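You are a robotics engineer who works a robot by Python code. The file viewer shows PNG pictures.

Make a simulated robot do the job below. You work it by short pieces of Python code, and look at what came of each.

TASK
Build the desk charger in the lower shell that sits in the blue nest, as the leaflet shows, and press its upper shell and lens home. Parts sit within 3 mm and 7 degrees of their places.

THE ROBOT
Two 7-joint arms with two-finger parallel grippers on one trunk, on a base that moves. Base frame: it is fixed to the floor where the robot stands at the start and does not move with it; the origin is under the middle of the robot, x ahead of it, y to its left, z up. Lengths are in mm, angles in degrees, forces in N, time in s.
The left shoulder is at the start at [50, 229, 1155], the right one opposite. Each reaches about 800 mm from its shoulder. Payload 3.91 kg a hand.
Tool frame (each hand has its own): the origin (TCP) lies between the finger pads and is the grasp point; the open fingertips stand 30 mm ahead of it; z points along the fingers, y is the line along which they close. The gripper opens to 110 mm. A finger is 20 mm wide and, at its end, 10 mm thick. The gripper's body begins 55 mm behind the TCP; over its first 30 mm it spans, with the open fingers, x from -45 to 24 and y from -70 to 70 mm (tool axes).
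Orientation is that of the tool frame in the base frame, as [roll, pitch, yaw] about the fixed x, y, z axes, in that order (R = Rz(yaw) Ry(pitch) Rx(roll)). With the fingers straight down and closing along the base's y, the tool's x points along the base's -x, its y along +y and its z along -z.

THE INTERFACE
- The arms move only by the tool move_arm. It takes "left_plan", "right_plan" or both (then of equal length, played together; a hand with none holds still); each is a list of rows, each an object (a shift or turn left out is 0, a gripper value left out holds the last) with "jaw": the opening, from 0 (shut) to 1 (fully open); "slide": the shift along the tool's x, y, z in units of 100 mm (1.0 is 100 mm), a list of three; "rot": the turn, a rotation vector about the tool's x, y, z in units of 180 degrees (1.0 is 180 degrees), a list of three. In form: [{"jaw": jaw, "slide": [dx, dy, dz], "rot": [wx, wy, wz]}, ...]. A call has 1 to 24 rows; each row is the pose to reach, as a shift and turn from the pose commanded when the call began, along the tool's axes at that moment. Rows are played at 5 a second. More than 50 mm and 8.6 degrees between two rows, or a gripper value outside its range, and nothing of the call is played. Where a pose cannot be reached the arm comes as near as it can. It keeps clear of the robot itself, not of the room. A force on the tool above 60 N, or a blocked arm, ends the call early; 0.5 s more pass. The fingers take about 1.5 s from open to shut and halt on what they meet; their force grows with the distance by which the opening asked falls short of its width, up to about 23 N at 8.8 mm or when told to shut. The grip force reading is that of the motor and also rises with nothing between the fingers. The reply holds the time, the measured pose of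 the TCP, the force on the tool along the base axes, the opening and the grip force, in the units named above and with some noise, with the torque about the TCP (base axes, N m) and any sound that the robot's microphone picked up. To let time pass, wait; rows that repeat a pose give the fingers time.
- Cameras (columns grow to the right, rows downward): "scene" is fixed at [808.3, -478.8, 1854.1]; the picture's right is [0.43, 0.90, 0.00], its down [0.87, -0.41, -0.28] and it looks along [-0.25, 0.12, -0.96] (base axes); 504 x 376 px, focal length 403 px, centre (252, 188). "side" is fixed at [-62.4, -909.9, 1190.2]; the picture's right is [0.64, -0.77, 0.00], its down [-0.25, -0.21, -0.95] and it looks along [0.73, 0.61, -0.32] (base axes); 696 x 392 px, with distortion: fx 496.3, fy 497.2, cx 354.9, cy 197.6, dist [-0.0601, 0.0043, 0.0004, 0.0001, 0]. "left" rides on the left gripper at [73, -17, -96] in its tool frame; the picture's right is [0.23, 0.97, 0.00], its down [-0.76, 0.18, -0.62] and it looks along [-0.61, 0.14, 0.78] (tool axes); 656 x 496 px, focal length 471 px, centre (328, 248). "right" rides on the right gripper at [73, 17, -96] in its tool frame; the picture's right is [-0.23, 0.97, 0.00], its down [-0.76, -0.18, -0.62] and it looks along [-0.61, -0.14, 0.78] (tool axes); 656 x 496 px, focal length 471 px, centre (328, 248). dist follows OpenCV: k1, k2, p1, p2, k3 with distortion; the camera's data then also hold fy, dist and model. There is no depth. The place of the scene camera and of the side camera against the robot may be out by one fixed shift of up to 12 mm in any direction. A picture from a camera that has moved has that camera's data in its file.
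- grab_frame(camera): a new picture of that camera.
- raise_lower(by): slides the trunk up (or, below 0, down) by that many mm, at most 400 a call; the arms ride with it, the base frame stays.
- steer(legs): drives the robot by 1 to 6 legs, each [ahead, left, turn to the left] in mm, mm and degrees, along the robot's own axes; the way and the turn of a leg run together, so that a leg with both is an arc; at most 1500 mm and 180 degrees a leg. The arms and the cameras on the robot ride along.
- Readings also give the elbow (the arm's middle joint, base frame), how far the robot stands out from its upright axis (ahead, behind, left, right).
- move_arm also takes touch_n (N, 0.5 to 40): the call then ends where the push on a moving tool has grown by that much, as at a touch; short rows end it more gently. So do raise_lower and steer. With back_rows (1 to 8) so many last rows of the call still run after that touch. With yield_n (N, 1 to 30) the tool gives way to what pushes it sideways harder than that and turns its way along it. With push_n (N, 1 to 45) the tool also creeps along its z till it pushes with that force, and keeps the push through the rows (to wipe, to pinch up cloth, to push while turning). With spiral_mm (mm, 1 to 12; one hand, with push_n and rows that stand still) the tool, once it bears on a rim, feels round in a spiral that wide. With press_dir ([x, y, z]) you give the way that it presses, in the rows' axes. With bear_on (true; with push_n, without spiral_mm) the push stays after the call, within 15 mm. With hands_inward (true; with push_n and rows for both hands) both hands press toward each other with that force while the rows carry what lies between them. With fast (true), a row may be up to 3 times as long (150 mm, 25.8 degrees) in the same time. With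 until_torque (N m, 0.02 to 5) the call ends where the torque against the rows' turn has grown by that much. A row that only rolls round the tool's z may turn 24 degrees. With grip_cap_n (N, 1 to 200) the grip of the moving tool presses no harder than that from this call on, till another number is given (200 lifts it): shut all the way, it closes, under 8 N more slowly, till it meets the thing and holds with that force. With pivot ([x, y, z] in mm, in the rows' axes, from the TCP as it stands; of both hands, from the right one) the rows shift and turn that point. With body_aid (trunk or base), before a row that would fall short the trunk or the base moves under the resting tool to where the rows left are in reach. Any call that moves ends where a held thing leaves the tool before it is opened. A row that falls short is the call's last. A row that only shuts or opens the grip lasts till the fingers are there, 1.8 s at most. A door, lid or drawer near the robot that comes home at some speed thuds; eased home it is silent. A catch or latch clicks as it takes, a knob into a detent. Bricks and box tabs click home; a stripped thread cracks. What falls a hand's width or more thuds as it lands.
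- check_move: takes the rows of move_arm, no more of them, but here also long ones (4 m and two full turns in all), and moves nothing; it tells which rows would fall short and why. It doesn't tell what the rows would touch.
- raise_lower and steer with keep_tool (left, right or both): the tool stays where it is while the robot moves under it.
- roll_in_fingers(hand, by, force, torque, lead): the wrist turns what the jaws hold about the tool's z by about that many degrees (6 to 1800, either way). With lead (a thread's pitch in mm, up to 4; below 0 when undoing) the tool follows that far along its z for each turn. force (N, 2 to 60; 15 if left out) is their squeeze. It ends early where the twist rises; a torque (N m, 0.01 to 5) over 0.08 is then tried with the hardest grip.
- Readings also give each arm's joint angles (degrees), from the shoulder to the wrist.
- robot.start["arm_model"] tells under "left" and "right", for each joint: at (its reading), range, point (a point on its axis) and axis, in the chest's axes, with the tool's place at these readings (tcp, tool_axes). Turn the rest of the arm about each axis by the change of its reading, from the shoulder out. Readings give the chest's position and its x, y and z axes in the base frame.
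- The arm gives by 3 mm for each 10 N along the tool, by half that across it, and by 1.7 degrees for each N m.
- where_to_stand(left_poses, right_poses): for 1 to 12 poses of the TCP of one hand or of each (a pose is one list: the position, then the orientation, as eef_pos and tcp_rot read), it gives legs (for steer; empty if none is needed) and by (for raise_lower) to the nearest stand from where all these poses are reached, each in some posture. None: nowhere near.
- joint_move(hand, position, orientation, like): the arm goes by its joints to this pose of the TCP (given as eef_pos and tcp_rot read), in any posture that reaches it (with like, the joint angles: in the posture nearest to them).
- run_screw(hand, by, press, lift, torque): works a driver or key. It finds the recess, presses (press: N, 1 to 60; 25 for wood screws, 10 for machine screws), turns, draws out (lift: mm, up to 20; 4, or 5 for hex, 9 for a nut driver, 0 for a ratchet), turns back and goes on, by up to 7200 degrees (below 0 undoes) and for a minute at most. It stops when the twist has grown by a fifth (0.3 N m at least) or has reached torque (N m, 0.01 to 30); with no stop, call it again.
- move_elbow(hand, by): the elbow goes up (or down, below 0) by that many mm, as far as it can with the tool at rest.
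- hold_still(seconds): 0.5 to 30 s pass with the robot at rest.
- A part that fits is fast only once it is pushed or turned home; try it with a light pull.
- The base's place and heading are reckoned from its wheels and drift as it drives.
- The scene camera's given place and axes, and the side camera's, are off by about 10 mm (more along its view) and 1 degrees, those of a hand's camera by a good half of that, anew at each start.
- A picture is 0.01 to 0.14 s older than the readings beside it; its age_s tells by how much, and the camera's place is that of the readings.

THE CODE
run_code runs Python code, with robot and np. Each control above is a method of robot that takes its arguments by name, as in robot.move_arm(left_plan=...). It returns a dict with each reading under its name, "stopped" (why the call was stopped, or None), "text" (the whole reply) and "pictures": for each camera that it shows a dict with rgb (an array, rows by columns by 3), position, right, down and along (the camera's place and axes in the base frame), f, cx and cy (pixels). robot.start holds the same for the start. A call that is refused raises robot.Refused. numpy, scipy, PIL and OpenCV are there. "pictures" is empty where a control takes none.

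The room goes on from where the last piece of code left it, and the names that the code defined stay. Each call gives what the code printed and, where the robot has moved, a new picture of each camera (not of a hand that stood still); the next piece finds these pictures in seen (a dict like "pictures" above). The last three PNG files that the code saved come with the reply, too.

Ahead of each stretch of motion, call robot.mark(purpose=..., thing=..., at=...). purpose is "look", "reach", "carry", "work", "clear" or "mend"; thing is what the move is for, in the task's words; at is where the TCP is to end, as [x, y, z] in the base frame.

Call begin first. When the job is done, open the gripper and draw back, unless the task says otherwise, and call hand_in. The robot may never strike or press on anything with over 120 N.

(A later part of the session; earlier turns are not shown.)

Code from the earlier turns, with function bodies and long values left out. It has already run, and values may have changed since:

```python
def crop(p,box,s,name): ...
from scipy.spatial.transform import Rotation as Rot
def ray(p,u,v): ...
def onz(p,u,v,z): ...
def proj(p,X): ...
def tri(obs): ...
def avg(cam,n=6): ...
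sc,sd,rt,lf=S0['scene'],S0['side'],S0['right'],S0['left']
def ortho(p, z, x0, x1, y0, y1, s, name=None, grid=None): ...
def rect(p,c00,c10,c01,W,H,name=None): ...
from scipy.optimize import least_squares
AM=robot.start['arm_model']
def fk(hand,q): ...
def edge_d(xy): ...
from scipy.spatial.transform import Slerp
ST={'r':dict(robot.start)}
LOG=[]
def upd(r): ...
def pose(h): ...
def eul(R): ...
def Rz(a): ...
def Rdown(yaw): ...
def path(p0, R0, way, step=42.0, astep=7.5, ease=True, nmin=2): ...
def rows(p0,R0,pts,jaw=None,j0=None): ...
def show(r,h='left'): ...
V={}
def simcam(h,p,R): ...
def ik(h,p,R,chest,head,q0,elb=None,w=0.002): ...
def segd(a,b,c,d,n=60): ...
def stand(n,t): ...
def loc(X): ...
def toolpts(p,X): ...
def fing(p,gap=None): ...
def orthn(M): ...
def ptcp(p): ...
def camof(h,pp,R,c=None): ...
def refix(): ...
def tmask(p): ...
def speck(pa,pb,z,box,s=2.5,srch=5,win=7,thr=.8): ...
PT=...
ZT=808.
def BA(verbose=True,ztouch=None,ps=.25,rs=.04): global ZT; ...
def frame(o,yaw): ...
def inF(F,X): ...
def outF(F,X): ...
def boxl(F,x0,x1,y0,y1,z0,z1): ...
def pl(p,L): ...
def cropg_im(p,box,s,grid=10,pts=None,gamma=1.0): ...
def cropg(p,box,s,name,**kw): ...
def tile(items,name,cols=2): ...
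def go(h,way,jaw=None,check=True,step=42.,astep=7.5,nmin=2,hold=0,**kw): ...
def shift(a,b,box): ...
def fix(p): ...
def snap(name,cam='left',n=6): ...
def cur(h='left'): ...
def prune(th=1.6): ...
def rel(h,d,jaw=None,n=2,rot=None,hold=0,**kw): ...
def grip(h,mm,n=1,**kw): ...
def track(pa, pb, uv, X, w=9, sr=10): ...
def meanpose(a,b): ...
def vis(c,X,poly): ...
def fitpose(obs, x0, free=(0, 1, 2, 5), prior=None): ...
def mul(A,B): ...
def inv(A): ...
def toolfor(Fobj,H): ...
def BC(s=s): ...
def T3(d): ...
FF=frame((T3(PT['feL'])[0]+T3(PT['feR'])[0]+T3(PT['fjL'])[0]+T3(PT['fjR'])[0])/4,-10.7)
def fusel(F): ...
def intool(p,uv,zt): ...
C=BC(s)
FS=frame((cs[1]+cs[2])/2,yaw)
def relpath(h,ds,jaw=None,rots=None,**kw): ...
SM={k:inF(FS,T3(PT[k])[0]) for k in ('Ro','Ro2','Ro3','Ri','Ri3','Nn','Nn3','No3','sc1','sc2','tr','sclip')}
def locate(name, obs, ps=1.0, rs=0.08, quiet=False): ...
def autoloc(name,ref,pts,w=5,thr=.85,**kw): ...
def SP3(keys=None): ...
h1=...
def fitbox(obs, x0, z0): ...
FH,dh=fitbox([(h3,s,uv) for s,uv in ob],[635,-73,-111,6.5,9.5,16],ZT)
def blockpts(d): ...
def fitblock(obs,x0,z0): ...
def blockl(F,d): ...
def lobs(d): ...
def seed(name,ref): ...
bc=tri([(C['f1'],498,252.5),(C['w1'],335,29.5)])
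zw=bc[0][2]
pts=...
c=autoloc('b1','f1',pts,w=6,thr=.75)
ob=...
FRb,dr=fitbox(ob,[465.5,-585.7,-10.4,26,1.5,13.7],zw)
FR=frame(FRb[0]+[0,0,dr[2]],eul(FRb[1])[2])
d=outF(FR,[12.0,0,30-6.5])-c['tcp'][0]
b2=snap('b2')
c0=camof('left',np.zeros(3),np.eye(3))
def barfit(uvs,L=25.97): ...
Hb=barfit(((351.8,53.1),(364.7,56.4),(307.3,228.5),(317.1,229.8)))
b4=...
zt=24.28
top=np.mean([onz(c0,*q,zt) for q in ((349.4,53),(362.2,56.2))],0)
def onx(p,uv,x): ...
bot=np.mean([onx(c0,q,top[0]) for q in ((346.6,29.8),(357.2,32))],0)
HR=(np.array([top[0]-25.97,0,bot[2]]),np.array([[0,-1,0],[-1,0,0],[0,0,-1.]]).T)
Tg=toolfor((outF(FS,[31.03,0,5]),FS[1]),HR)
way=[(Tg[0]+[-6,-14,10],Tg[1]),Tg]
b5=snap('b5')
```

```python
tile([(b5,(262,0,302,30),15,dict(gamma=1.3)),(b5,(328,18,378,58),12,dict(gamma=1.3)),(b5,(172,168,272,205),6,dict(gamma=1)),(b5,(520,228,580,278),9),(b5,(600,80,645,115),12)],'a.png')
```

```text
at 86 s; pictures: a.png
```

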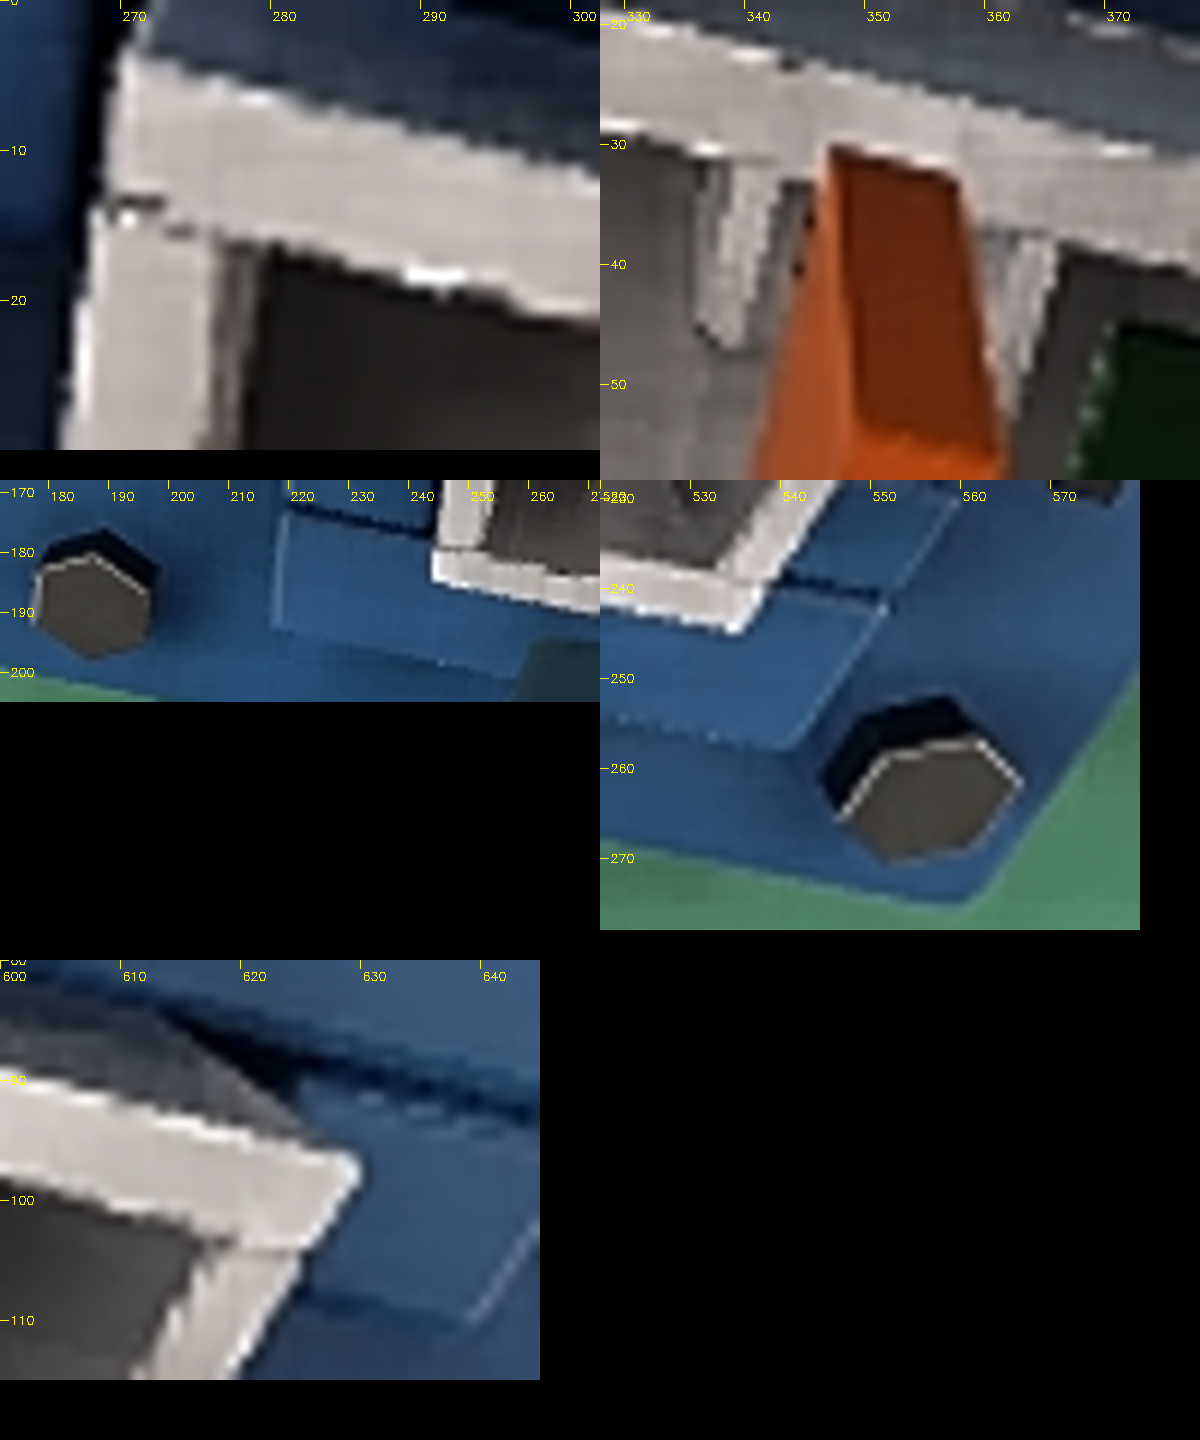

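```python
c=locate('b5',lobs({'Ro4':(270.3,3.3),'Ro2':(244,184.5),'b1':(187.5,189.2),'Ro':(535.8,245.1),'b2':(556.7,263.8),'Ro3':(630.3,96.7)}))
print('ribs',inF(FS,[onz(c,*q,FS[0][2]) for q in ((340.7,32.5),(338,47),(364,38),(361.7,51))]))
print('inner wall',inF(FS,[onz(c,*q,FS[0][2]) for q in ((330,29.3),(370,39.2),(290,19.2))]),'outer',inF(FS,[onz(c,*q,FS[0][2]) for q in ((330,19.7),(370,29.8))]))
Fn=mul(c['tcp'],HR);print('barrier',inF(FS,Fn[0]),eul(FS[1].T@Fn[1]),'ends',inF(FS,outF(Fn,[[0,-25.97,0],[0,25.97,0]])))
print('slip',shift(b4,b5,(345,45,364,62)))
```

```text
locate b5 6 corr [-0.51 -1.38 -0.49 -0.01  0.01  0.06] rms px 0.41
ribs [[ 34.46 -26.13   0.  ]
 [ 34.26 -22.2    0.  ]
 [ 27.72 -26.25   0.  ]
 [ 27.4  -22.72   0.  ]]
inner wall [[ 37.56 -26.24   0.  ]
 [ 25.99 -26.33   0.  ]
 [ 48.89 -26.21   0.  ]] outer [[ 38.13 -28.64   0.  ]
 [ 26.69 -28.7    0.  ]]
barrier [31.61 -2.29  4.47] [-0.2  -0.13  0.04] ends [[ 31.62 -28.26   4.56]
 [ 31.59  23.68   4.38]]
slip [-0.83  0.73]
at 86 s; pictures: none, as the robot has not moved
```

```python
dl=FS[1]@np.array([-.62,2.33,0])
r=relpath('left',[dl*.7+[0,0,-1.5],dl+[0,0,-3.1],dl+[0,0,-3.1]])
b6=snap('b6');seed('b6','b5')
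sp=SP3(['Ro2','b1','Ro','b2','Ro3','smd0','smd1','smd2','smd3','Uo','sc1','sc2'])+[outF(FS,x) for x in([54,-18.2,0],[15,-9,9.3],[3,-15,9])]
c=autoloc('b6','b5',sp,w=5,thr=.85)
Fn=mul(c['tcp'],HR);print('barrier',inF(FS,Fn[0]),eul(FS[1].T@Fn[1]),'ends',inF(FS,outF(Fn,[[0,-25.97,0],[0,25.97,0]])))
cropg(b6,(322,12,382,72),15,'a.png',gamma=1.3)
```

```text
t 87.0 stop None pos [553.6, -451.5, 871.9] rot [-179.9, -0.2, 169.5] F [-0.5, 0.4, -0.5] T [0.0, 0.0, -0.02] gap 1.8 grip 22.9 q [-11.7, 54.9, -15.7, 120.0, 46.0, -85.5, 104.0] elb [665.9, -176.0, 1093.7] chest [186.1, -212.7, 1281.4]
  >> left joints allow a turn about the tool's z of: [290.0, -120.0]
  >> stops so far: 1
  moved [ 2.56 -0.48 -3.85] [-0.02  0.02 -0.03]
b6 tcp [ 553.62 -451.76  872.08] [-179.85   -0.2   169.53] cam-rd [ 0.08 -0.87  0.59]
locate b6 10 corr [ 0.36  0.47  0.14 -0.01 -0.01  0.07] rms px 0.28
barrier [30.53  0.69  0.95] [-0.19 -0.16  0.03] ends [[ 30.54 -25.28   1.04]
 [ 30.52  26.66   0.86]]
at 87 s; pictures: scene, left, side, a.png
```

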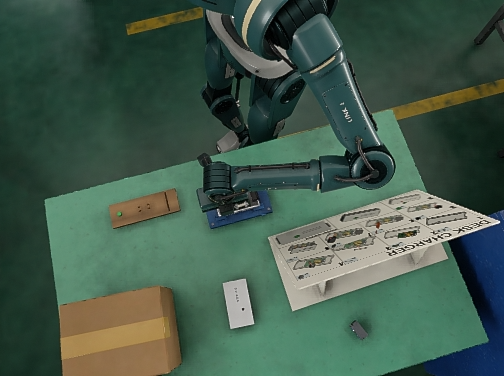

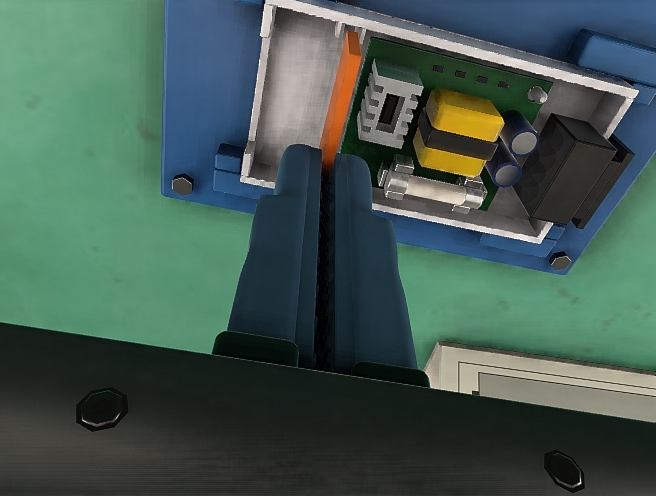

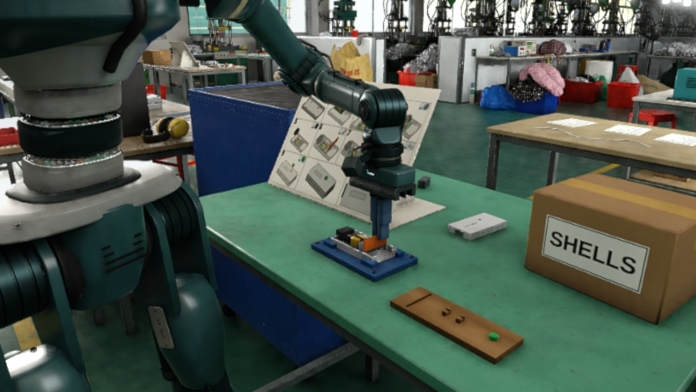

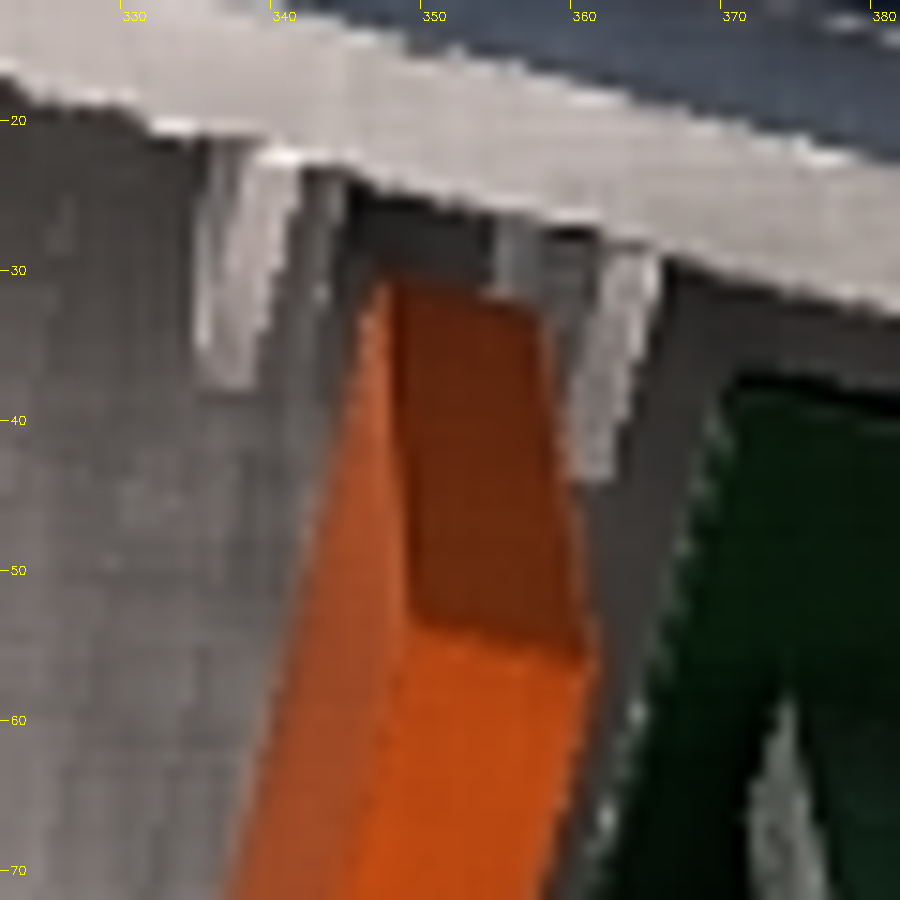

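```python
dl=FS[1]@np.array([.32,-.65,0])
r=relpath('left',[dl+[0,0,-z] for z in (0,1.2,2.6,5,7.5,10,12,13.5,14.5)],touch_n=4)
b7=snap('b7');seed('b7','b5')
c=autoloc('b7','b6',sp,w=5,thr=.85)
Fn=mul(c['tcp'],HR);print('barrier',inF(FS,Fn[0]),eul(FS[1].T@Fn[1]),'ends',inF(FS,outF(Fn,[[0,-25.97,0],[0,25.97,0]])))
cropg(b7,(300,0,400,100),9,'a.png',gamma=1.1)
```

```text
t 89.4 stop stopped in row 9 (left hand): the force on the tool changed by as much as was asked; the commanded pose now lies on the row's line, as far along as the tool got pos [553.5, -453.8, 860.9] rot [-179.9, -0.2, 169.5] F [-1.1, 1.3, 0.2] T [-0.02, 0.03, 0.02] gap 1.8 grip 23.1 q [-11.4, 53.6, -16.9, 118.1, 44.6, -84.4, 103.3] elb [662.2, -173.0, 1093.1] chest [186.1, -212.6, 1281.4]
  >> left joints allow a turn about the tool's z of: [290.0, -120.0]
  >> stops so far: 1
  >> stopped in row 9 (left hand): the force on the tool changed by as much as was asked; the commanded pose now lies on the row's line, as far along as the tool got
  moved [ -0.02  -1.79 -11.55] [0.1  0.01 0.03]
b7 tcp [ 553.6  -453.55  860.53] [-179.95   -0.23  169.56] cam-rd [ 0.33  0.85 -1.24]
locate b7 9 corr [-0.35  1.64 -0.25 -0.02  0.02  0.02] rms px 0.7
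barrier [ 31.2    0.03 -10.97] [-0.25 -0.07  0.01] ends [[ 31.2  -25.94 -10.86]
 [ 31.19  26.   -11.09]]
at 89 s; pictures: scene, left, side, a.png
```

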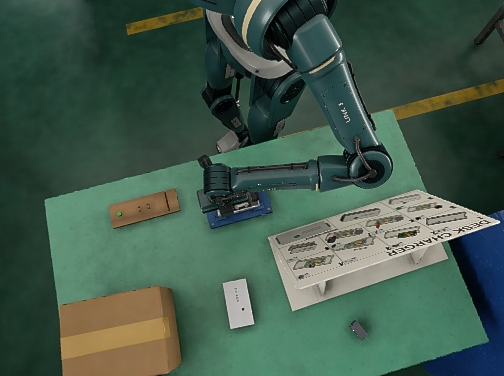

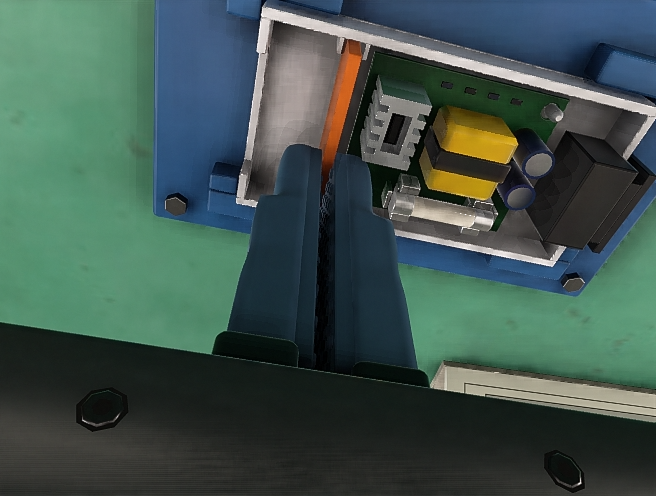

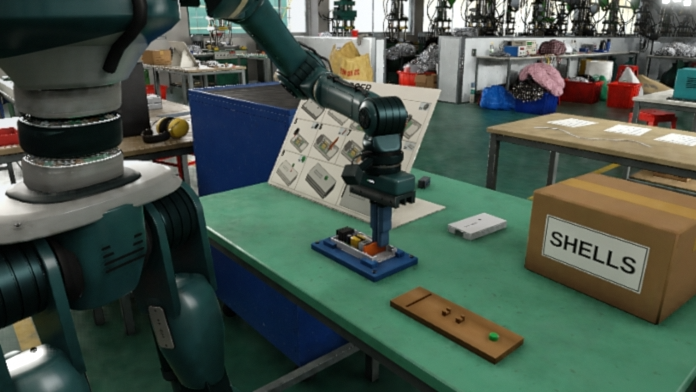

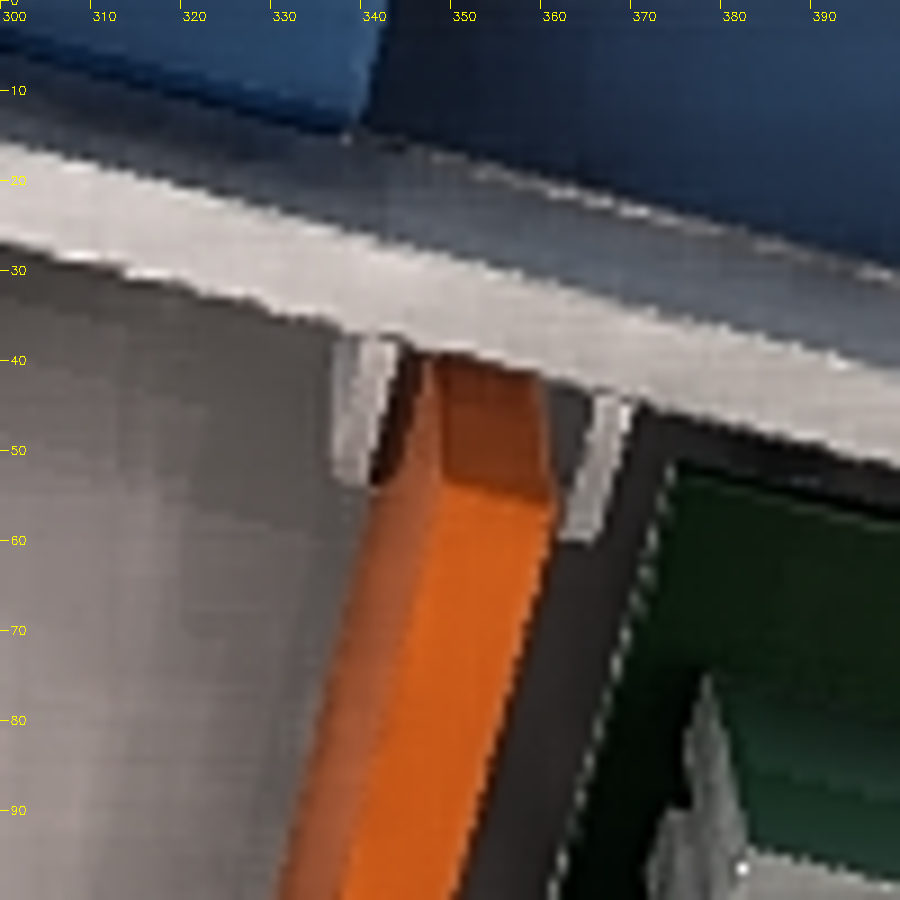

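```python
robot.mark(purpose='clear',thing='barrier',at=[553.,-452.,898.])
r=upd(robot.move_arm(left_plan=[{'jaw':8/110},{'slide':[0,0,-.03]},{'slide':[0,0,-.15]},{'slide':[0,0,-.30]},{'slide':[0,0,-.38]}]));show(r)
b8=snap('b8')
cropg(b8,(200,0,500,240),4.4,'a.png',gamma=.9)
SM['b4']=np.array([75.9,-43,-10.8])
W={'b1':outF(FS,SM['b1']),'b2':outF(FS,SM['b2']),'b3':outF(FS,SM['b3']),'b4':outF(FS,SM['b4'])}
lensX=tri([(C['f1'],146.5,117),(C['f3'],93.5,121.5)]);print('lens',lensX)
W['lens']=lensX[0];W['fuse']=FF[0];W['sink']=FH[0]+[0,0,15.6];W['carton']=np.array([678.3,-664.2,ZT]);W['leafBR']=onz(C['n1'],464,110,ZT+2);W['wood']=bc[0]
print(W['leafBR'],onz(C['f8'],363,299,ZT+2),onz(C['f4'],366,328,ZT+2))
print('leaflet base near sink',[onz(h1,*q,ZT+2) for q in ((584,0),(491,318))])
tile([(sc,(330,300,390,350),10,dict(gamma=.7)),(sd,(400,160,460,210),10,dict(gamma=.6))],'b.png')
```

```text
t 90.8 stop None pos [554.0, -451.1, 898.4] rot [-179.8, -0.1, 169.5] F [-0.1, 0.1, 0.4] T [-0.01, 0.02, -0.02] gap 7.8 grip 0.0 q [-11.8, 56.8, -12.9, 123.7, 49.0, -88.7, 105.6] elb [671.1, -174.5, 1107.3] chest [186.1, -212.7, 1281.4]
  >> left joints allow a turn about the tool's z of: [290.0, -110.0]
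  >> stops so far: 1
b8 tcp [ 554.07 -451.01  898.61] [-179.82   -0.11  169.54] cam-rd [0.22 0.29 0.7 ]
lens (array([ 439.39, -706.85,  821.42]), [0.49, 0.49])
[ 668.41 -388.98  801.51] [ 667.68 -388.73  801.51] [ 667.85 -387.81  801.51]
leaflet base near sink [array([721.27, -28.73, 801.51]), array([ 703.4 , -173.63,  801.51])]
at 91 s; pictures: scene, left, side, a.png, b.png
```

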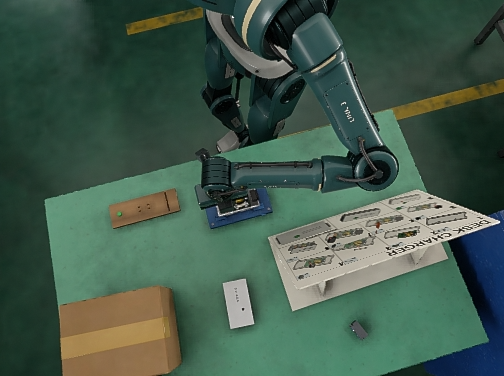

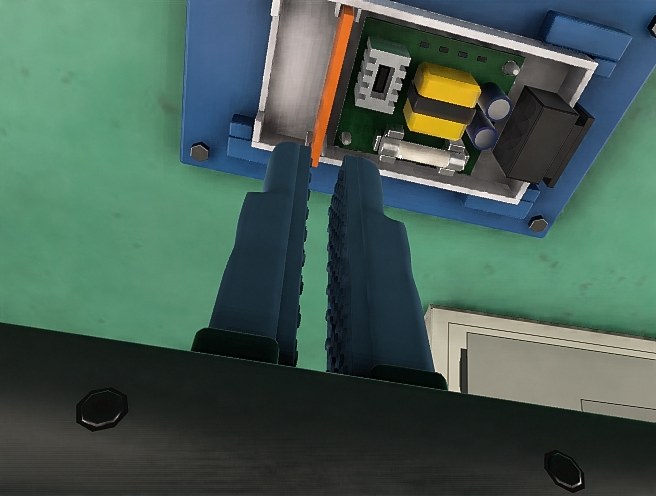

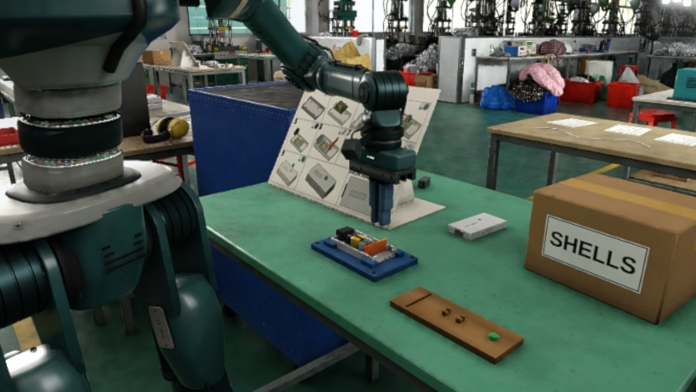

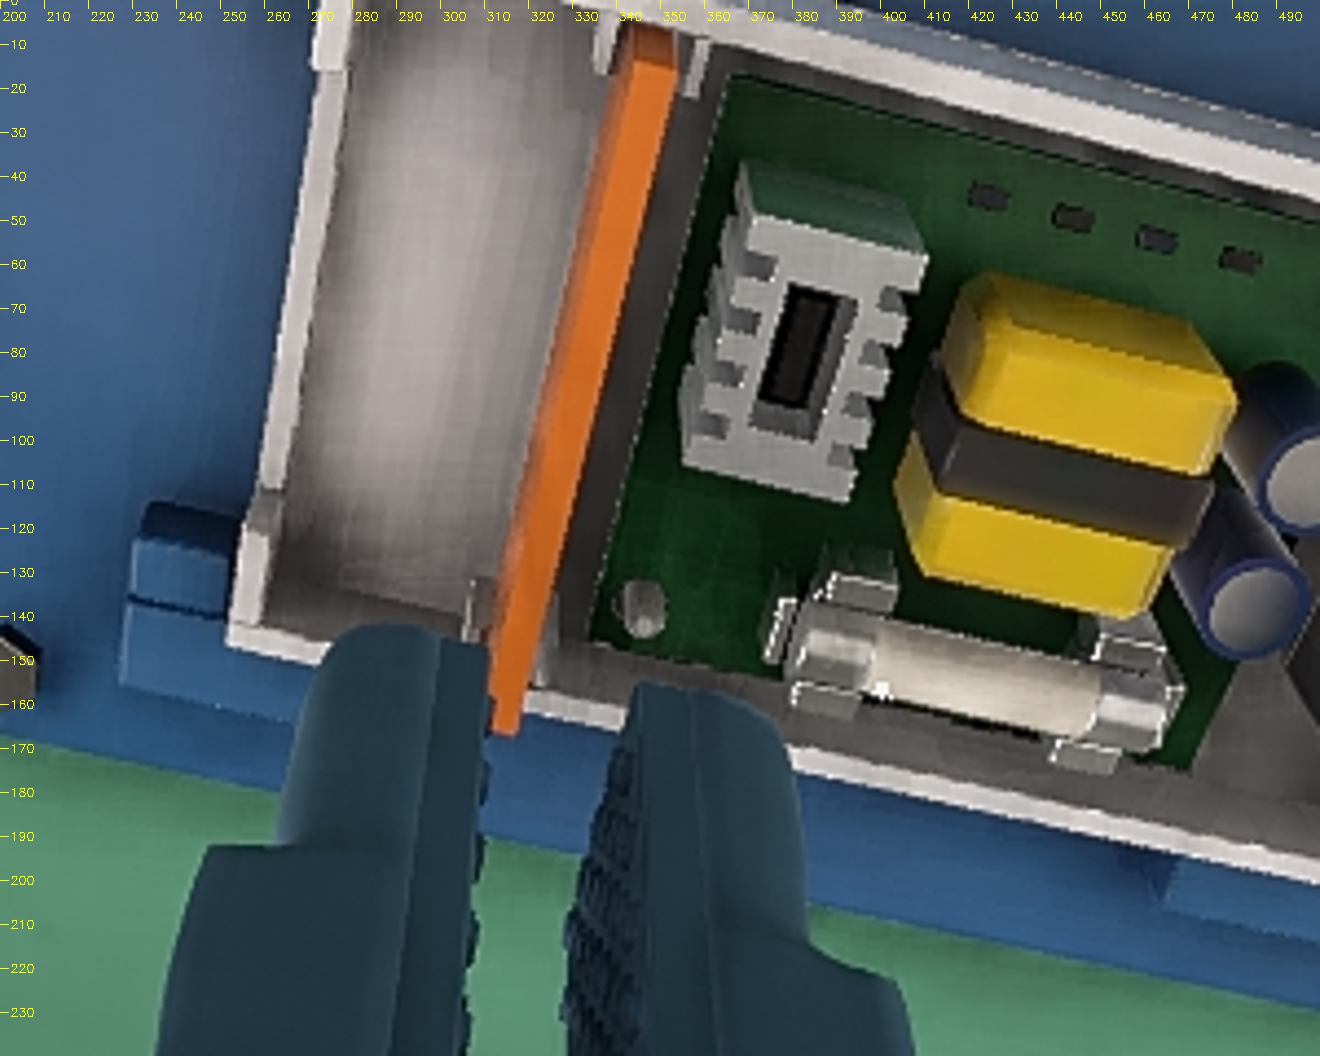

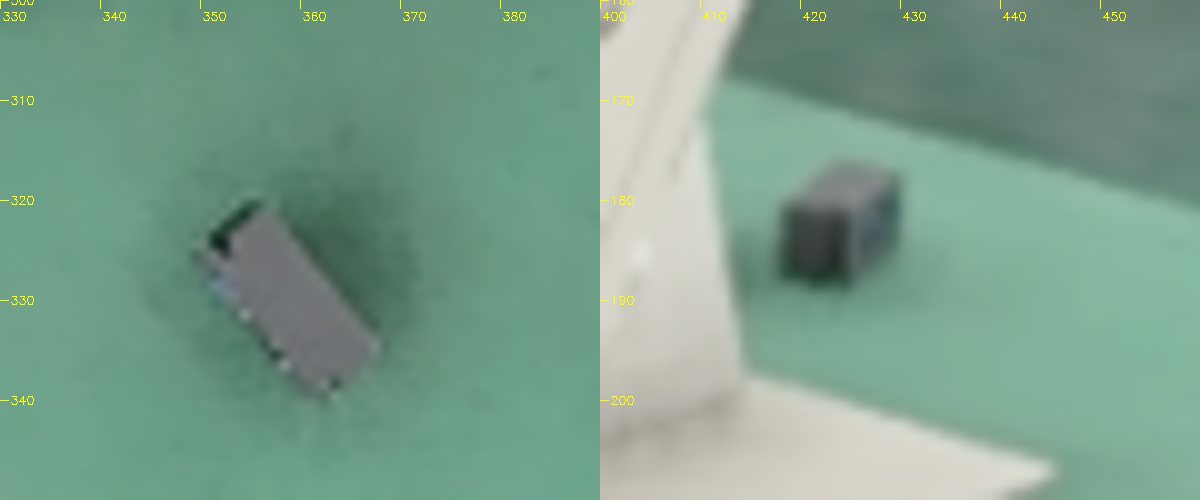

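```python
def calfix(p,obs):
    M0=np.c_[p['right'],p['down'],p['along']]
    def mk(x):
        M=Rot.from_rotvec(x[3:],degrees=True).as_matrix()@M0;return {**p,'position':np.array(p['position'])+x[:3],'right':M[:,0],'down':M[:,1],'along':M[:,2]}
    s=least_squares(lambda x:np.r_[np.concatenate([(proj(mk(x),X)[0]-uv)/.5 for X,uv in obs]),x[:3]/20,x[3:]/1.2],np.zeros(6),loss='soft_l1',f_scale=2)
    print(s.x,np.sqrt(np.mean(s.fun[:-6]**2))*.5);return mk(s.x)
SC=calfix(sc,[(W[k],q) for k,q in dict(b4=(205,193.7),b3=(260,178.8),b1=(212.8,224.2),b2=(268.7,208.7),lens=(119.7,214),fuse=(143.3,207.7),sink=(367.2,174.6),leafBR=(268,237.4),wood=(180.3,209.8)).items()])
SD=calfix(sd,[(W[k],q) for k,q in dict(b4=(374.4,271),b3=(317.4,242.4),b1=(411.2,256.2),lens=(493.4,336),fuse=(453.4,312.6),sink=(267,196),carton=(525,267.5),leafBR=(389.2,229.2)).items()])
Lc=[((260+310/6,65+68/6),(252+1243/5,170+260/5)),((260+1085/6,65+150/6),(252+235/5,170+597/5)),((260+775/6,65+985/6),(252+80/5,170+337/5)),((260+50/6,65+710/6),(252+828/5,170+97/5))]
LQ=[tri([(SD,*s_),(SC,*c_)]) for s_,c_ in Lc];print(LQ)
LT=np.array([LQ[0][0],LQ[1][0]])
print('usb top centre',tri([(SD,424,178.8),(SC,358.9,330.2)]))
X=np.array([onz(SC,*q,ZT+21) for q in ((356.6,320.2),(368.2,335),(362,340.6),(349.4,325.6))]);print(X,X.mean(0),[(round(np.linalg.norm(X[(i+1)%4]-X[i]),1),round(np.degrees(np.arctan2(*(X[(i+1)%4]-X[i])[1::-1])),1)) for i in range(4)])
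print('leaflet foot',[onz(SC,*q,ZT+2).round() for q in ((292.6,311),(448.4,258.6))],'struts',[onz(SC,*q,ZT+2).round() for q in ((323.4,297),(416.5,265))])
print('upper',[onz(SC,90+a/6,160+b/6,ZT+14).round(1) for a,b in ((797,740),(935,708),(987,985),(843,1015),(918,894))])
print('carton top',tri([(SD,533,191),(SC,160,286)]))
ch=np.array(ST['r']['chest position']);print(ch,ST['r']['chest axes'],ST['r']['robot x, y, heading'])
```

```text
[ -5.37 -15.53  -7.79  -0.36   0.1   -1.13] 0.46120347884872054
[-15.13   6.67   0.61  -0.06   1.    -1.42] 1.139670557383796
[(array([ 880.12,    8.27, 1058.96]), [3.73, 3.73]), (array([ 816.13, -408.59, 1059.82]), [2.17, 2.17]), (array([ 668.26, -389.57,  802.73]), [1.62, 1.62]), (array([731.03,  31.09, 800.15]), [1.02, 1.02])]
usb top centre (array([ 966.89, -293.19,  813.04]), [1.7, 1.7])
[[ 944.31 -289.48  820.51]
 [ 985.72 -281.76  820.51]
 [ 990.   -301.48  820.51]
 [ 947.32 -311.3   820.51]] [ 966.84 -296.01  820.51] [(np.float64(42.1), np.float64(10.6)), (np.float64(20.2), np.float64(-77.8)), (np.float64(43.8), np.float64(-167.1)), (np.float64(22.0), np.float64(97.8))]
leaflet foot [array([ 858., -417.,  802.]), array([921.,   1., 802.])] struts [array([ 862., -332.,  802.]), array([899., -81., 802.])]
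upper [array([ 721.5, -542.7,  813.5]), array([ 735.3, -485.5,  813.5]), array([ 843.3, -514.9,  813.5]), array([ 827.7, -572.1,  813.5]), array([ 799.1, -524.5,  813.5])]
carton top (array([ 674.73, -662.83,  936.22]), [0.55, 0.55])
[ 186.1 -212.7 1281.4] [[0.1481, -0.989, 0.0], [0.989, 0.1481, 0.0001], [0.0, 0.0, 1.0]] [182.6, -209.5, -81.6]
at 91 s; pictures: none, as the robot has not moved
```

```python
head=np.degrees(np.arctan2(-.989,.1481))
for cz in (1281,1250,1225,1200):
    for z in (1135,960,880,843):
        q,e,pts=ik('left',[966,-295,z],Rdown(-78.3),np.array([186.1,-212.7,cz]),head,np.array([70,75,-140,45,150,-45,-55.]),elb=np.array([700,-260,1700.]),w=0.01)
        print(cz,z,q.round(),round(e,1),'elb',pts[3].round(),'clear',round(segd(pts[3],pts[5],*LT)))
print('straight-ish, elbow sideways')
for cz in (1281,1230):
    q,e,pts=ik('left',[966,-295,843],Rdown(-78.3),np.array([186.1,-212.7,cz]),head,np.array([30,75,-40,45,90,-60,-55.]),elb=np.array([760,200,1160.]),w=0.01)
    print(cz,q.round(),round(e,1),'elb',pts[3].round(),'clear',round(segd(pts[3],pts[5],*LT)))
cropg(V['b8'] if False else avg('side',3),(250,0,450,200),5,'a.png')
```

```text
1281 1135 [-11. 123. -59.  59. 164. -66. -63.] 0.0 elb [ 692. -228. 1430.] clear 295
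1281 960 [-40. 105. -37.  52. 164. -51. -64.] 0.1 elb [ 727. -240. 1325.] clear 150
1281 880 [  73.   80. -147.   39.  158.  -51.  -64.] 0.1 elb [ 728. -241. 1246.] clear 85
1281 843 [  46.   73. -124.   26.  164.  -53.  -67.] 0.2 elb [ 719. -253. 1199.] clear 50
1250 1135 [-10. 125. -60.  57. 164. -70. -64.] 0.0 elb [ 686. -227. 1411.] clear 292
1250 960 [-29. 109. -46.  55. 164. -52. -64.] 0.1 elb [ 723. -238. 1318.] clear 148
1250 880 [  91.   87. -147.   45.  136.  -54.  -55.] 0.0 elb [ 730. -207. 1234.] clear 81
1250 843 [  70.   78. -147.   37.  162.  -50.  -65.] 0.1 elb [ 727. -246. 1210.] clear 55
1225 1135 [ -9. 127. -60.  55. 164. -73. -64.] 0.0 elb [ 681. -227. 1393.] clear 288
1225 960 [-24. 111. -51.  57. 164. -54. -64.] 0.1 elb [ 719. -236. 1310.] clear 146
1225 880 [-52. 103. -25.  49. 164. -50. -64.] 0.1 elb [ 729. -242. 1248.] clear 86
1225 843 [  84.   84. -147.   43.  145.  -52.  -58.] 0.0 elb [ 730. -221. 1204.] clear 53
1200 1135 [ -9. 128. -59.  53. 164. -77. -64.] 0.0 elb [ 677. -227. 1374.] clear 283
1200 960 [-20. 114. -54.  58. 164. -56. -63.] 0.1 elb [ 714. -234. 1302.] clear 144
1200 880 [-39. 105. -37.  52. 164. -51. -64.] 0.1 elb [ 727. -240. 1244.] clear 85
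1200 843 [-61. 102. -17.  47. 164. -50. -65.] 0.1 elb [ 730. -243. 1212.] clear 57
straight-ish, elbow sideways
1281 [  3.  67. -10.  26.  85. -66. -57.] 0.1 elb [ 704. -213. 1156.] clear 30
1230 [-19.  72.   9.  42.  86. -70. -49.] 0.1 elb [ 711. -173. 1135.] clear 21
at 91 s; pictures: a.png
```

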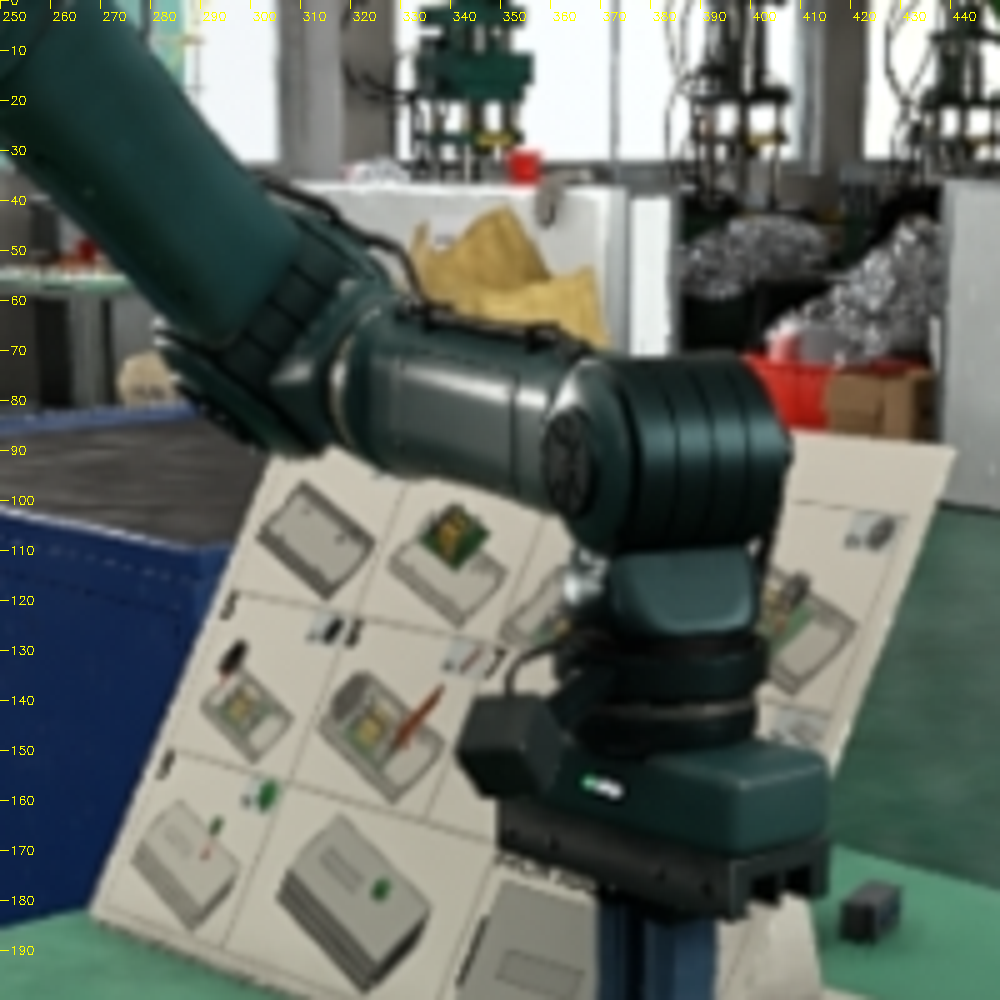

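```python
def simik(q,chest,head,pts,sub=6,W=None,h='left'):
    Rc=Rz(head);q=np.array(q,float);rg=np.array(AM[h]['range']);out=[]
    p0,R0,_,_=fk(h,q);prev=(Rc@p0+chest,Rc@R0)
    for p,R in pts:
        sl=Slerp([0,1],Rot.from_matrix(np.array([prev[1],R])))
        for t in np.linspace(0,1,sub+1)[1:]:
            pl_=Rc.T@(prev[0]+(p-prev[0])*t-chest);Rl=Rc.T@sl([t]).as_matrix()[0]
            for it in range(3):
                a,b,P_,A=fk(h,q);e=np.r_[(pl_-a)/1000,Rot.from_matrix(Rl@b.T).as_rotvec()]
                J=np.r_[np.cross(A,(a-P_)/1000).T,A.T];w=np.ones(7) if W is None else np.array(W,float)
                for k in range(3):
                    Jw=J*w;dq=w*(Jw.T@np.linalg.solve(Jw@Jw.T+1e-6*np.eye(6),e));qn=q+np.degrees(dq)
                    bad=(qn<rg[:,0])|(qn>rg[:,1])
                    if not bad.any(): break
                    w=w*~bad
                q=np.clip(qn,rg[:,0],rg[:,1])
        a,b,P_,A=fk(h,q);Pw=P_@Rc.T+chest;out.append((q.copy(),Pw,np.linalg.norm(Rc@a+chest-p)));prev=(p,R)
    return out
def PR(r_): return np.array(r_['left_eef_pos']),Rot.from_euler('xyz',r_['left_tcp_rot'],degrees=True).as_matrix()
prev=None
for r_ in LOG[4:]:
    if prev is not None and np.linalg.norm(np.array(r_['left_eef_pos'])-prev['left_eef_pos'])>60:
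        o=simik(prev['left_joint angles'],np.array(r_['chest position']),head,[PR(r_)],sub=30)
        print(r_['time_s'],np.array(prev['left_joint angles']).round(),'->',np.array(r_['left_joint angles']).round(),'sim',o[-1][0].round(),'elb',r_['left_elbow'],o[-1][1][3].round())
    prev=r_
```

```text
17.3 [ 77.  60. -96. 113.  77. -77.  81.] -> [ 69.  54. -94.  89.  78. -69. 110.] sim [ 70.  53. -94.  89.  78. -69. 109.] elb [682.5, -377.6, 1204.7] [ 682. -379. 1207.]
25.6 [ 63.  49. -96.  76.  78. -61. 103.] -> [  59.   92. -105.  124.   61.  -53.   24.] sim [  62.   92. -108.  125.   60.  -53.   25.] elb [728.1, -187.7, 1271.1] [ 728. -189. 1270.]
26.9 [  59.   92. -105.  124.   61.  -53.   24.] -> [  60.   79. -108.  127.   52.  -58.   41.] sim [  58.   79. -106.  127.   52.  -58.   41.] elb [727.3, -246.8, 1237.2] [ 728. -247. 1234.]
35.2 [  59.   81. -107.  131.   51.  -60.   42.] -> [ 63.  38. -89.  88.  69. -74. 124.] sim [ 63.  38. -88.  88.  69. -74. 124.] elb [627.6, -427.8, 1163.1] [ 629. -429. 1164.]
41.1 [ 59.  37. -89.  83.  67. -70. 120.] -> [ 47.  81. -94. 124.  54. -57. 125.] sim [ 48.  81. -96. 124.  54. -57. 126.] elb [725.3, -233.4, 1234.3] [ 728. -233. 1235.]
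51.3 [ 47.  84. -92. 127.  56. -58. 124.] -> [  42.  115. -147.  118.  -52.  -15.   90.] sim [  38.  113. -145.  118.  -55.  -17.   95.] elb [687.9, -94.6, 1363.0] [ 694. -105. 1360.]
56.7 [  36.  100. -145.  114.  -51.  -24.  100.] -> [  5.  71. -44. 125.  51. -73.  30.] sim [ 39.  76. -83. 125.  54. -64.  37.] elb [707.4, -210.4, 1168.9] [ 721. -247. 1209.]
65.8 [  6.  73. -42. 128.  54. -74.  31.] -> [ 41.  24. -27.  60.  35. -93. 136.] sim [ 41.  24. -27.  59.  35. -92. 135.] elb [566.8, -411.7, 1080.2] [ 567. -412. 1078.]
72.3 [ 39.  23. -26.  54.  34. -86. 133.] -> [-11.  83. -40. 130.  47. -60.  35.] sim [-10.  83. -41. 130.  47. -59.  35.] elb [723.2, -190.2, 1229.8] [ 724. -189. 1230.]
81.6 [-11.  87. -39. 134.  49. -59.  37.] -> [ 19.  32. -33.  99.  37. -97. 104.] sim [ 19.  32. -33.  98.  37. -97. 104.] elb [589.8, -308.3, 1030.5] [ 588. -307. 1032.]
86.4 [  20.   32.  -32.  101.   38. -100.  104.] -> [-11.  55. -16. 121.  46. -86. 105.] sim [-12.  54. -15. 121.  46. -87. 104.] elb [666.5, -174.2, 1097.0] [ 664. -173. 1097.]
at 91 s; pictures: none, as the robot has not moved
```

```python
qn=np.array(ST['r']['left_joint angles']);p0,R0=cur()
RU=Rdown(-78.3)
def swivel(q,chest,dz):
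    # move the elbow along the self-motion until it is dz higher (or a limit)
    q=np.array(q,float);rg=np.array(AM['left']['range']);a0,b0,P0,_=fk('left',q);z0=P0[3][2]
    for i in range(600):
        a,b,P_,A=fk('left',q)
        if (P_[3][2]-z0-dz)*np.sign(dz)>=0: break
        J=np.r_[np.cross(A,(a-P_)/1000).T,A.T];n=np.linalg.svd(J)[2][-1]
        g=np.cross(A[:3],P_[3]-P_[:3])[:,2]@n[:3]
        if abs(g)<3: break
        e=np.r_[(a0-a)/1000,Rot.from_matrix(b0@b.T).as_rotvec()]
        q2=q+np.degrees(np.linalg.pinv(J)@e)+n*np.sign(g)*np.sign(dz)*.5
        if (q2<rg[:,0]+2).any() or (q2>rg[:,1]-2).any(): break
        q=q2
    return q,fk('left',q)[2][3][2]-z0
for cz in (1281,1240,1210,1180):
    chs=np.array([186.1,-212.7,cz]);dzt=cz-1281.4
    pa=p0+[0,0,max(dzt,0)]
    qs=simik(qn,ch,head,[(p0+[0,0,-dzt],R0)],sub=10)[-1][0]
    o=simik(qs,chs,head,[(np.array([740,-370,1135.]),Rdown(-45)),(np.array([966,-295,1135.]),RU)],sub=20)
    print('trunk',cz,'hover',o[-1][0].round(),o[-1][1][3].round())
    for dz in (0.1,40,80,120,160,200):
        q1,got=swivel(o[-1][0],chs,dz)
        d=simik(q1,chs,head,[(np.array([966,-295,z]),RU) for z in (1000,900,843.)],sub=15)
        print('  dz',round(got),q1.round(),'->',d[-1][0].round(),'err',round(d[-1][2],1),'elb',d[-1][1][3].round(),'clear',[round(segd(x[1][3],x[1][5],*LT)) for x in d])
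```

```text
trunk 1281 hover [ -56.   77.   80.   59.   71. -106.  -43.] [ 717. -144. 1250.]
  dz 0 [ -56.   77.   80.   59.   71. -106.  -43.] -> [  4.  67. -12.  26.  86. -66. -57.] err 0.0 elb [ 704. -213. 1156.] clear [149, 82, 30]
  dz 8 [ -64.   77.   85.   59.   74. -104.  -43.] -> [-56.  90.   1.  52. 131. -50. -51.] err 52.7 elb [ 728. -195. 1265.] clear [154, 100, 86]
  dz 8 [ -64.   77.   85.   59.   74. -104.  -43.] -> [-56.  90.   1.  52. 131. -50. -51.] err 52.7 elb [ 728. -195. 1265.] clear [154, 100, 86]
  dz 8 [ -64.   77.   85.   59.   74. -104.  -43.] -> [-56.  90.   1.  52. 131. -50. -51.] err 52.7 elb [ 728. -195. 1265.] clear [154, 100, 86]
  dz 8 [ -64.   77.   85.   59.   74. -104.  -43.] -> [-56.  90.   1.  52. 131. -50. -51.] err 52.7 elb [ 728. -195. 1265.] clear [154, 100, 86]
  dz 8 [ -64.   77.   85.   59.   74. -104.  -43.] -> [-56.  90.   1.  52. 131. -50. -51.] err 52.7 elb [ 728. -195. 1265.] clear [154, 100, 86]
trunk 1240 hover [ -65.   80.   93.   56.   70. -110.  -44.] [ 721. -152. 1227.]
  dz 0 [ -65.   80.   93.   56.   70. -110.  -44.] -> [-63.  93.   2.  50. 141. -49. -55.] err 18.9 elb [ 730. -208. 1230.] clear [139, 83, 61]
  dz 0 [ -65.   80.   93.   56.   70. -110.  -44.] -> [-63.  93.   2.  50. 141. -49. -55.] err 18.9 elb [ 730. -208. 1230.] clear [139, 83, 61]
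  dz 0 [ -65.   80.   93.   56.   70. -110.  -44.] -> [-63.  93.   2.  50. 141. -49. -55.] err 18.9 elb [ 730. -208. 1230.] clear [139, 83, 61]
  dz 0 [ -65.   80.   93.   56.   70. -110.  -44.] -> [-63.  93.   2.  50. 141. -49. -55.] err 18.9 elb [ 730. -208. 1230.] clear [139, 83, 61]
  dz 0 [ -65.   80.   93.   56.   70. -110.  -44.] -> [-63.  93.   2.  50. 141. -49. -55.] err 18.9 elb [ 730. -208. 1230.] clear [139, 83, 61]
  dz 0 [ -65.   80.   93.   56.   70. -110.  -44.] -> [-63.  93.   2.  50. 141. -49. -55.] err 18.9 elb [ 730. -208. 1230.] clear [139, 83, 61]
trunk 1210 hover [ -64.   83.   97.   52.   66. -113.  -47.] [ 724. -167. 1205.]
  dz 0 [ -64.   83.   97.   52.   66. -113.  -47.] -> [-64.  95.   1.  46. 145. -52. -57.] err 4.7 elb [ 730. -218. 1205.] clear [126, 70, 55]
  dz 0 [ -64.   83.   97.   52.   66. -113.  -47.] -> [-64.  95.   1.  46. 145. -52. -57.] err 4.7 elb [ 730. -218. 1205.] clear [126, 70, 55]
  dz 0 [ -64.   83.   97.   52.   66. -113.  -47.] -> [-64.  95.   1.  46. 145. -52. -57.] err 4.7 elb [ 730. -218. 1205.] clear [126, 70, 55]
  dz 0 [ -64.   83.   97.   52.   66. -113.  -47.] -> [-64.  95.   1.  46. 145. -52. -57.] err 4.7 elb [ 730. -218. 1205.] clear [126, 70, 55]
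  dz 0 [ -64.   83.   97.   52.   66. -113.  -47.] -> [-64.  95.   1.  46. 145. -52. -57.] err 4.7 elb [ 730. -218. 1205.] clear [126, 70, 55]
  dz 0 [ -64.   83.   97.   52.   66. -113.  -47.] -> [-64.  95.   1.  46. 145. -52. -57.] err 4.7 elb [ 730. -218. 1205.] clear [126, 70, 55]
trunk 1180 hover [ -59.   85.   93.   54.   66. -115.  -44.] [ 726. -173. 1176.]
  dz 0 [ -59.   85.   93.   54.   66. -115.  -44.] -> [-57.  81.  31.  50. 104. -67. -46.] err 0.0 elb [ 721. -161. 1146.] clear [110, 55, 27]
  dz 0 [ -59.   85.   93.   54.   66. -115.  -44.] -> [-57.  81.  31.  50. 104. -67. -46.] err 0.0 elb [ 721. -161. 1146.] clear [110, 55, 27]
  dz 0 [ -59.   85.   93.   54.   66. -115.  -44.] -> [-57.  81.  31.  50. 104. -67. -46.] err 0.0 elb [ 721. -161. 1146.] clear [110, 55, 27]
  dz 0 [ -59.   85.   93.   54.   66. -115.  -44.] -> [-57.  81.  31.  50. 104. -67. -46.] err 0.0 elb [ 721. -161. 1146.] clear [110, 55, 27]
  dz 0 [ -59.   85.   93.   54.   66. -115.  -44.] -> [-57.  81.  31.  50. 104. -67. -46.] err 0.0 elb [ 721. -161. 1146.] clear [110, 55, 27]
  dz 0 [ -59.   85.   93.   54.   66. -115.  -44.] -> [-57.  81.  31.  50. 104. -67. -46.] err 0.0 elb [ 721. -161. 1146.] clear [110, 55, 27]
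at 91 s; pictures: none, as the robot has not moved
```

```python
def swivel2(q,ang):
    q=np.array(q,float);rg=np.array(AM['left']['range']);a0,b0,P0,_=fk('left',q);out=[];npv=None
    ax=P0[5]-P0[1];ax/=np.linalg.norm(ax)
    def perp(P_): v=P_[3]-P_[1];v=v-ax*(v@ax);return v/np.linalg.norm(v)
    for i in range(1500):
        a,b,P_,A=fk('left',q);J=np.r_[np.cross(A,(a-P_)/1000).T,A.T];n=np.linalg.svd(J)[2][-1]
        if npv is None: n*=np.sign(np.cross(A[:3],P_[3]-P_[:3])[:,2]@n[:3])*np.sign(ang)
        else: n*=np.sign(n@npv)
        npv=n;e=np.r_[(a0-a)/1000,Rot.from_matrix(b0@b.T).as_rotvec()]
        q2=q+np.degrees(np.linalg.pinv(J)@e)+n*.5
        if (q2<rg[:,0]+1).any() or (q2>rg[:,1]-1).any(): break
        q=q2;out.append((q.copy(),P_[3].copy()))
    return out
Rc=Rz(head)
sw=swivel2(qn,1)
for q_,e_ in sw[::25]: print(q_.round(),(Rc@e_+ch).round())
```

```text
[-12.  57. -13. 124.  49. -88. 106.] [ 672. -174. 1108.]
[ -8.  63. -20. 124.  52. -83. 110.] [ 690. -186. 1134.]
[ -3.  68. -28. 124.  54. -79. 113.] [ 703. -198. 1156.]
[  4.  72. -37. 124.  56. -75. 116.] [ 711. -208. 1174.]
[ 12.  74. -46. 124.  57. -72. 118.] [ 716. -217. 1188.]
[ 20.  76. -55. 124.  58. -70. 119.] [ 720. -225. 1199.]
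[ 28.  77. -64. 124.  59. -68. 121.] [ 722. -231. 1208.]
[ 36.  78. -73. 124.  59. -67. 122.] [ 724. -237. 1216.]
[ 44.  78. -82. 124.  60. -65. 123.] [ 725. -243. 1223.]
[ 53.  78. -92. 124.  60. -63. 124.] [ 726. -248. 1230.]
[  61.   78. -101.  124.   61.  -62.  125.] [ 726. -254. 1237.]
[  69.   78. -110.  124.   61.  -60.  126.] [ 727. -260. 1244.]
[  77.   77. -119.  124.   62.  -58.  127.] [ 727. -267. 1252.]
[  85.   75. -128.  124.   62.  -56.  128.] [ 726. -275. 1261.]
[  93.   74. -137.  124.   63.  -54.  130.] [ 725. -284. 1272.]
at 91 s; pictures: none, as the robot has not moved
```

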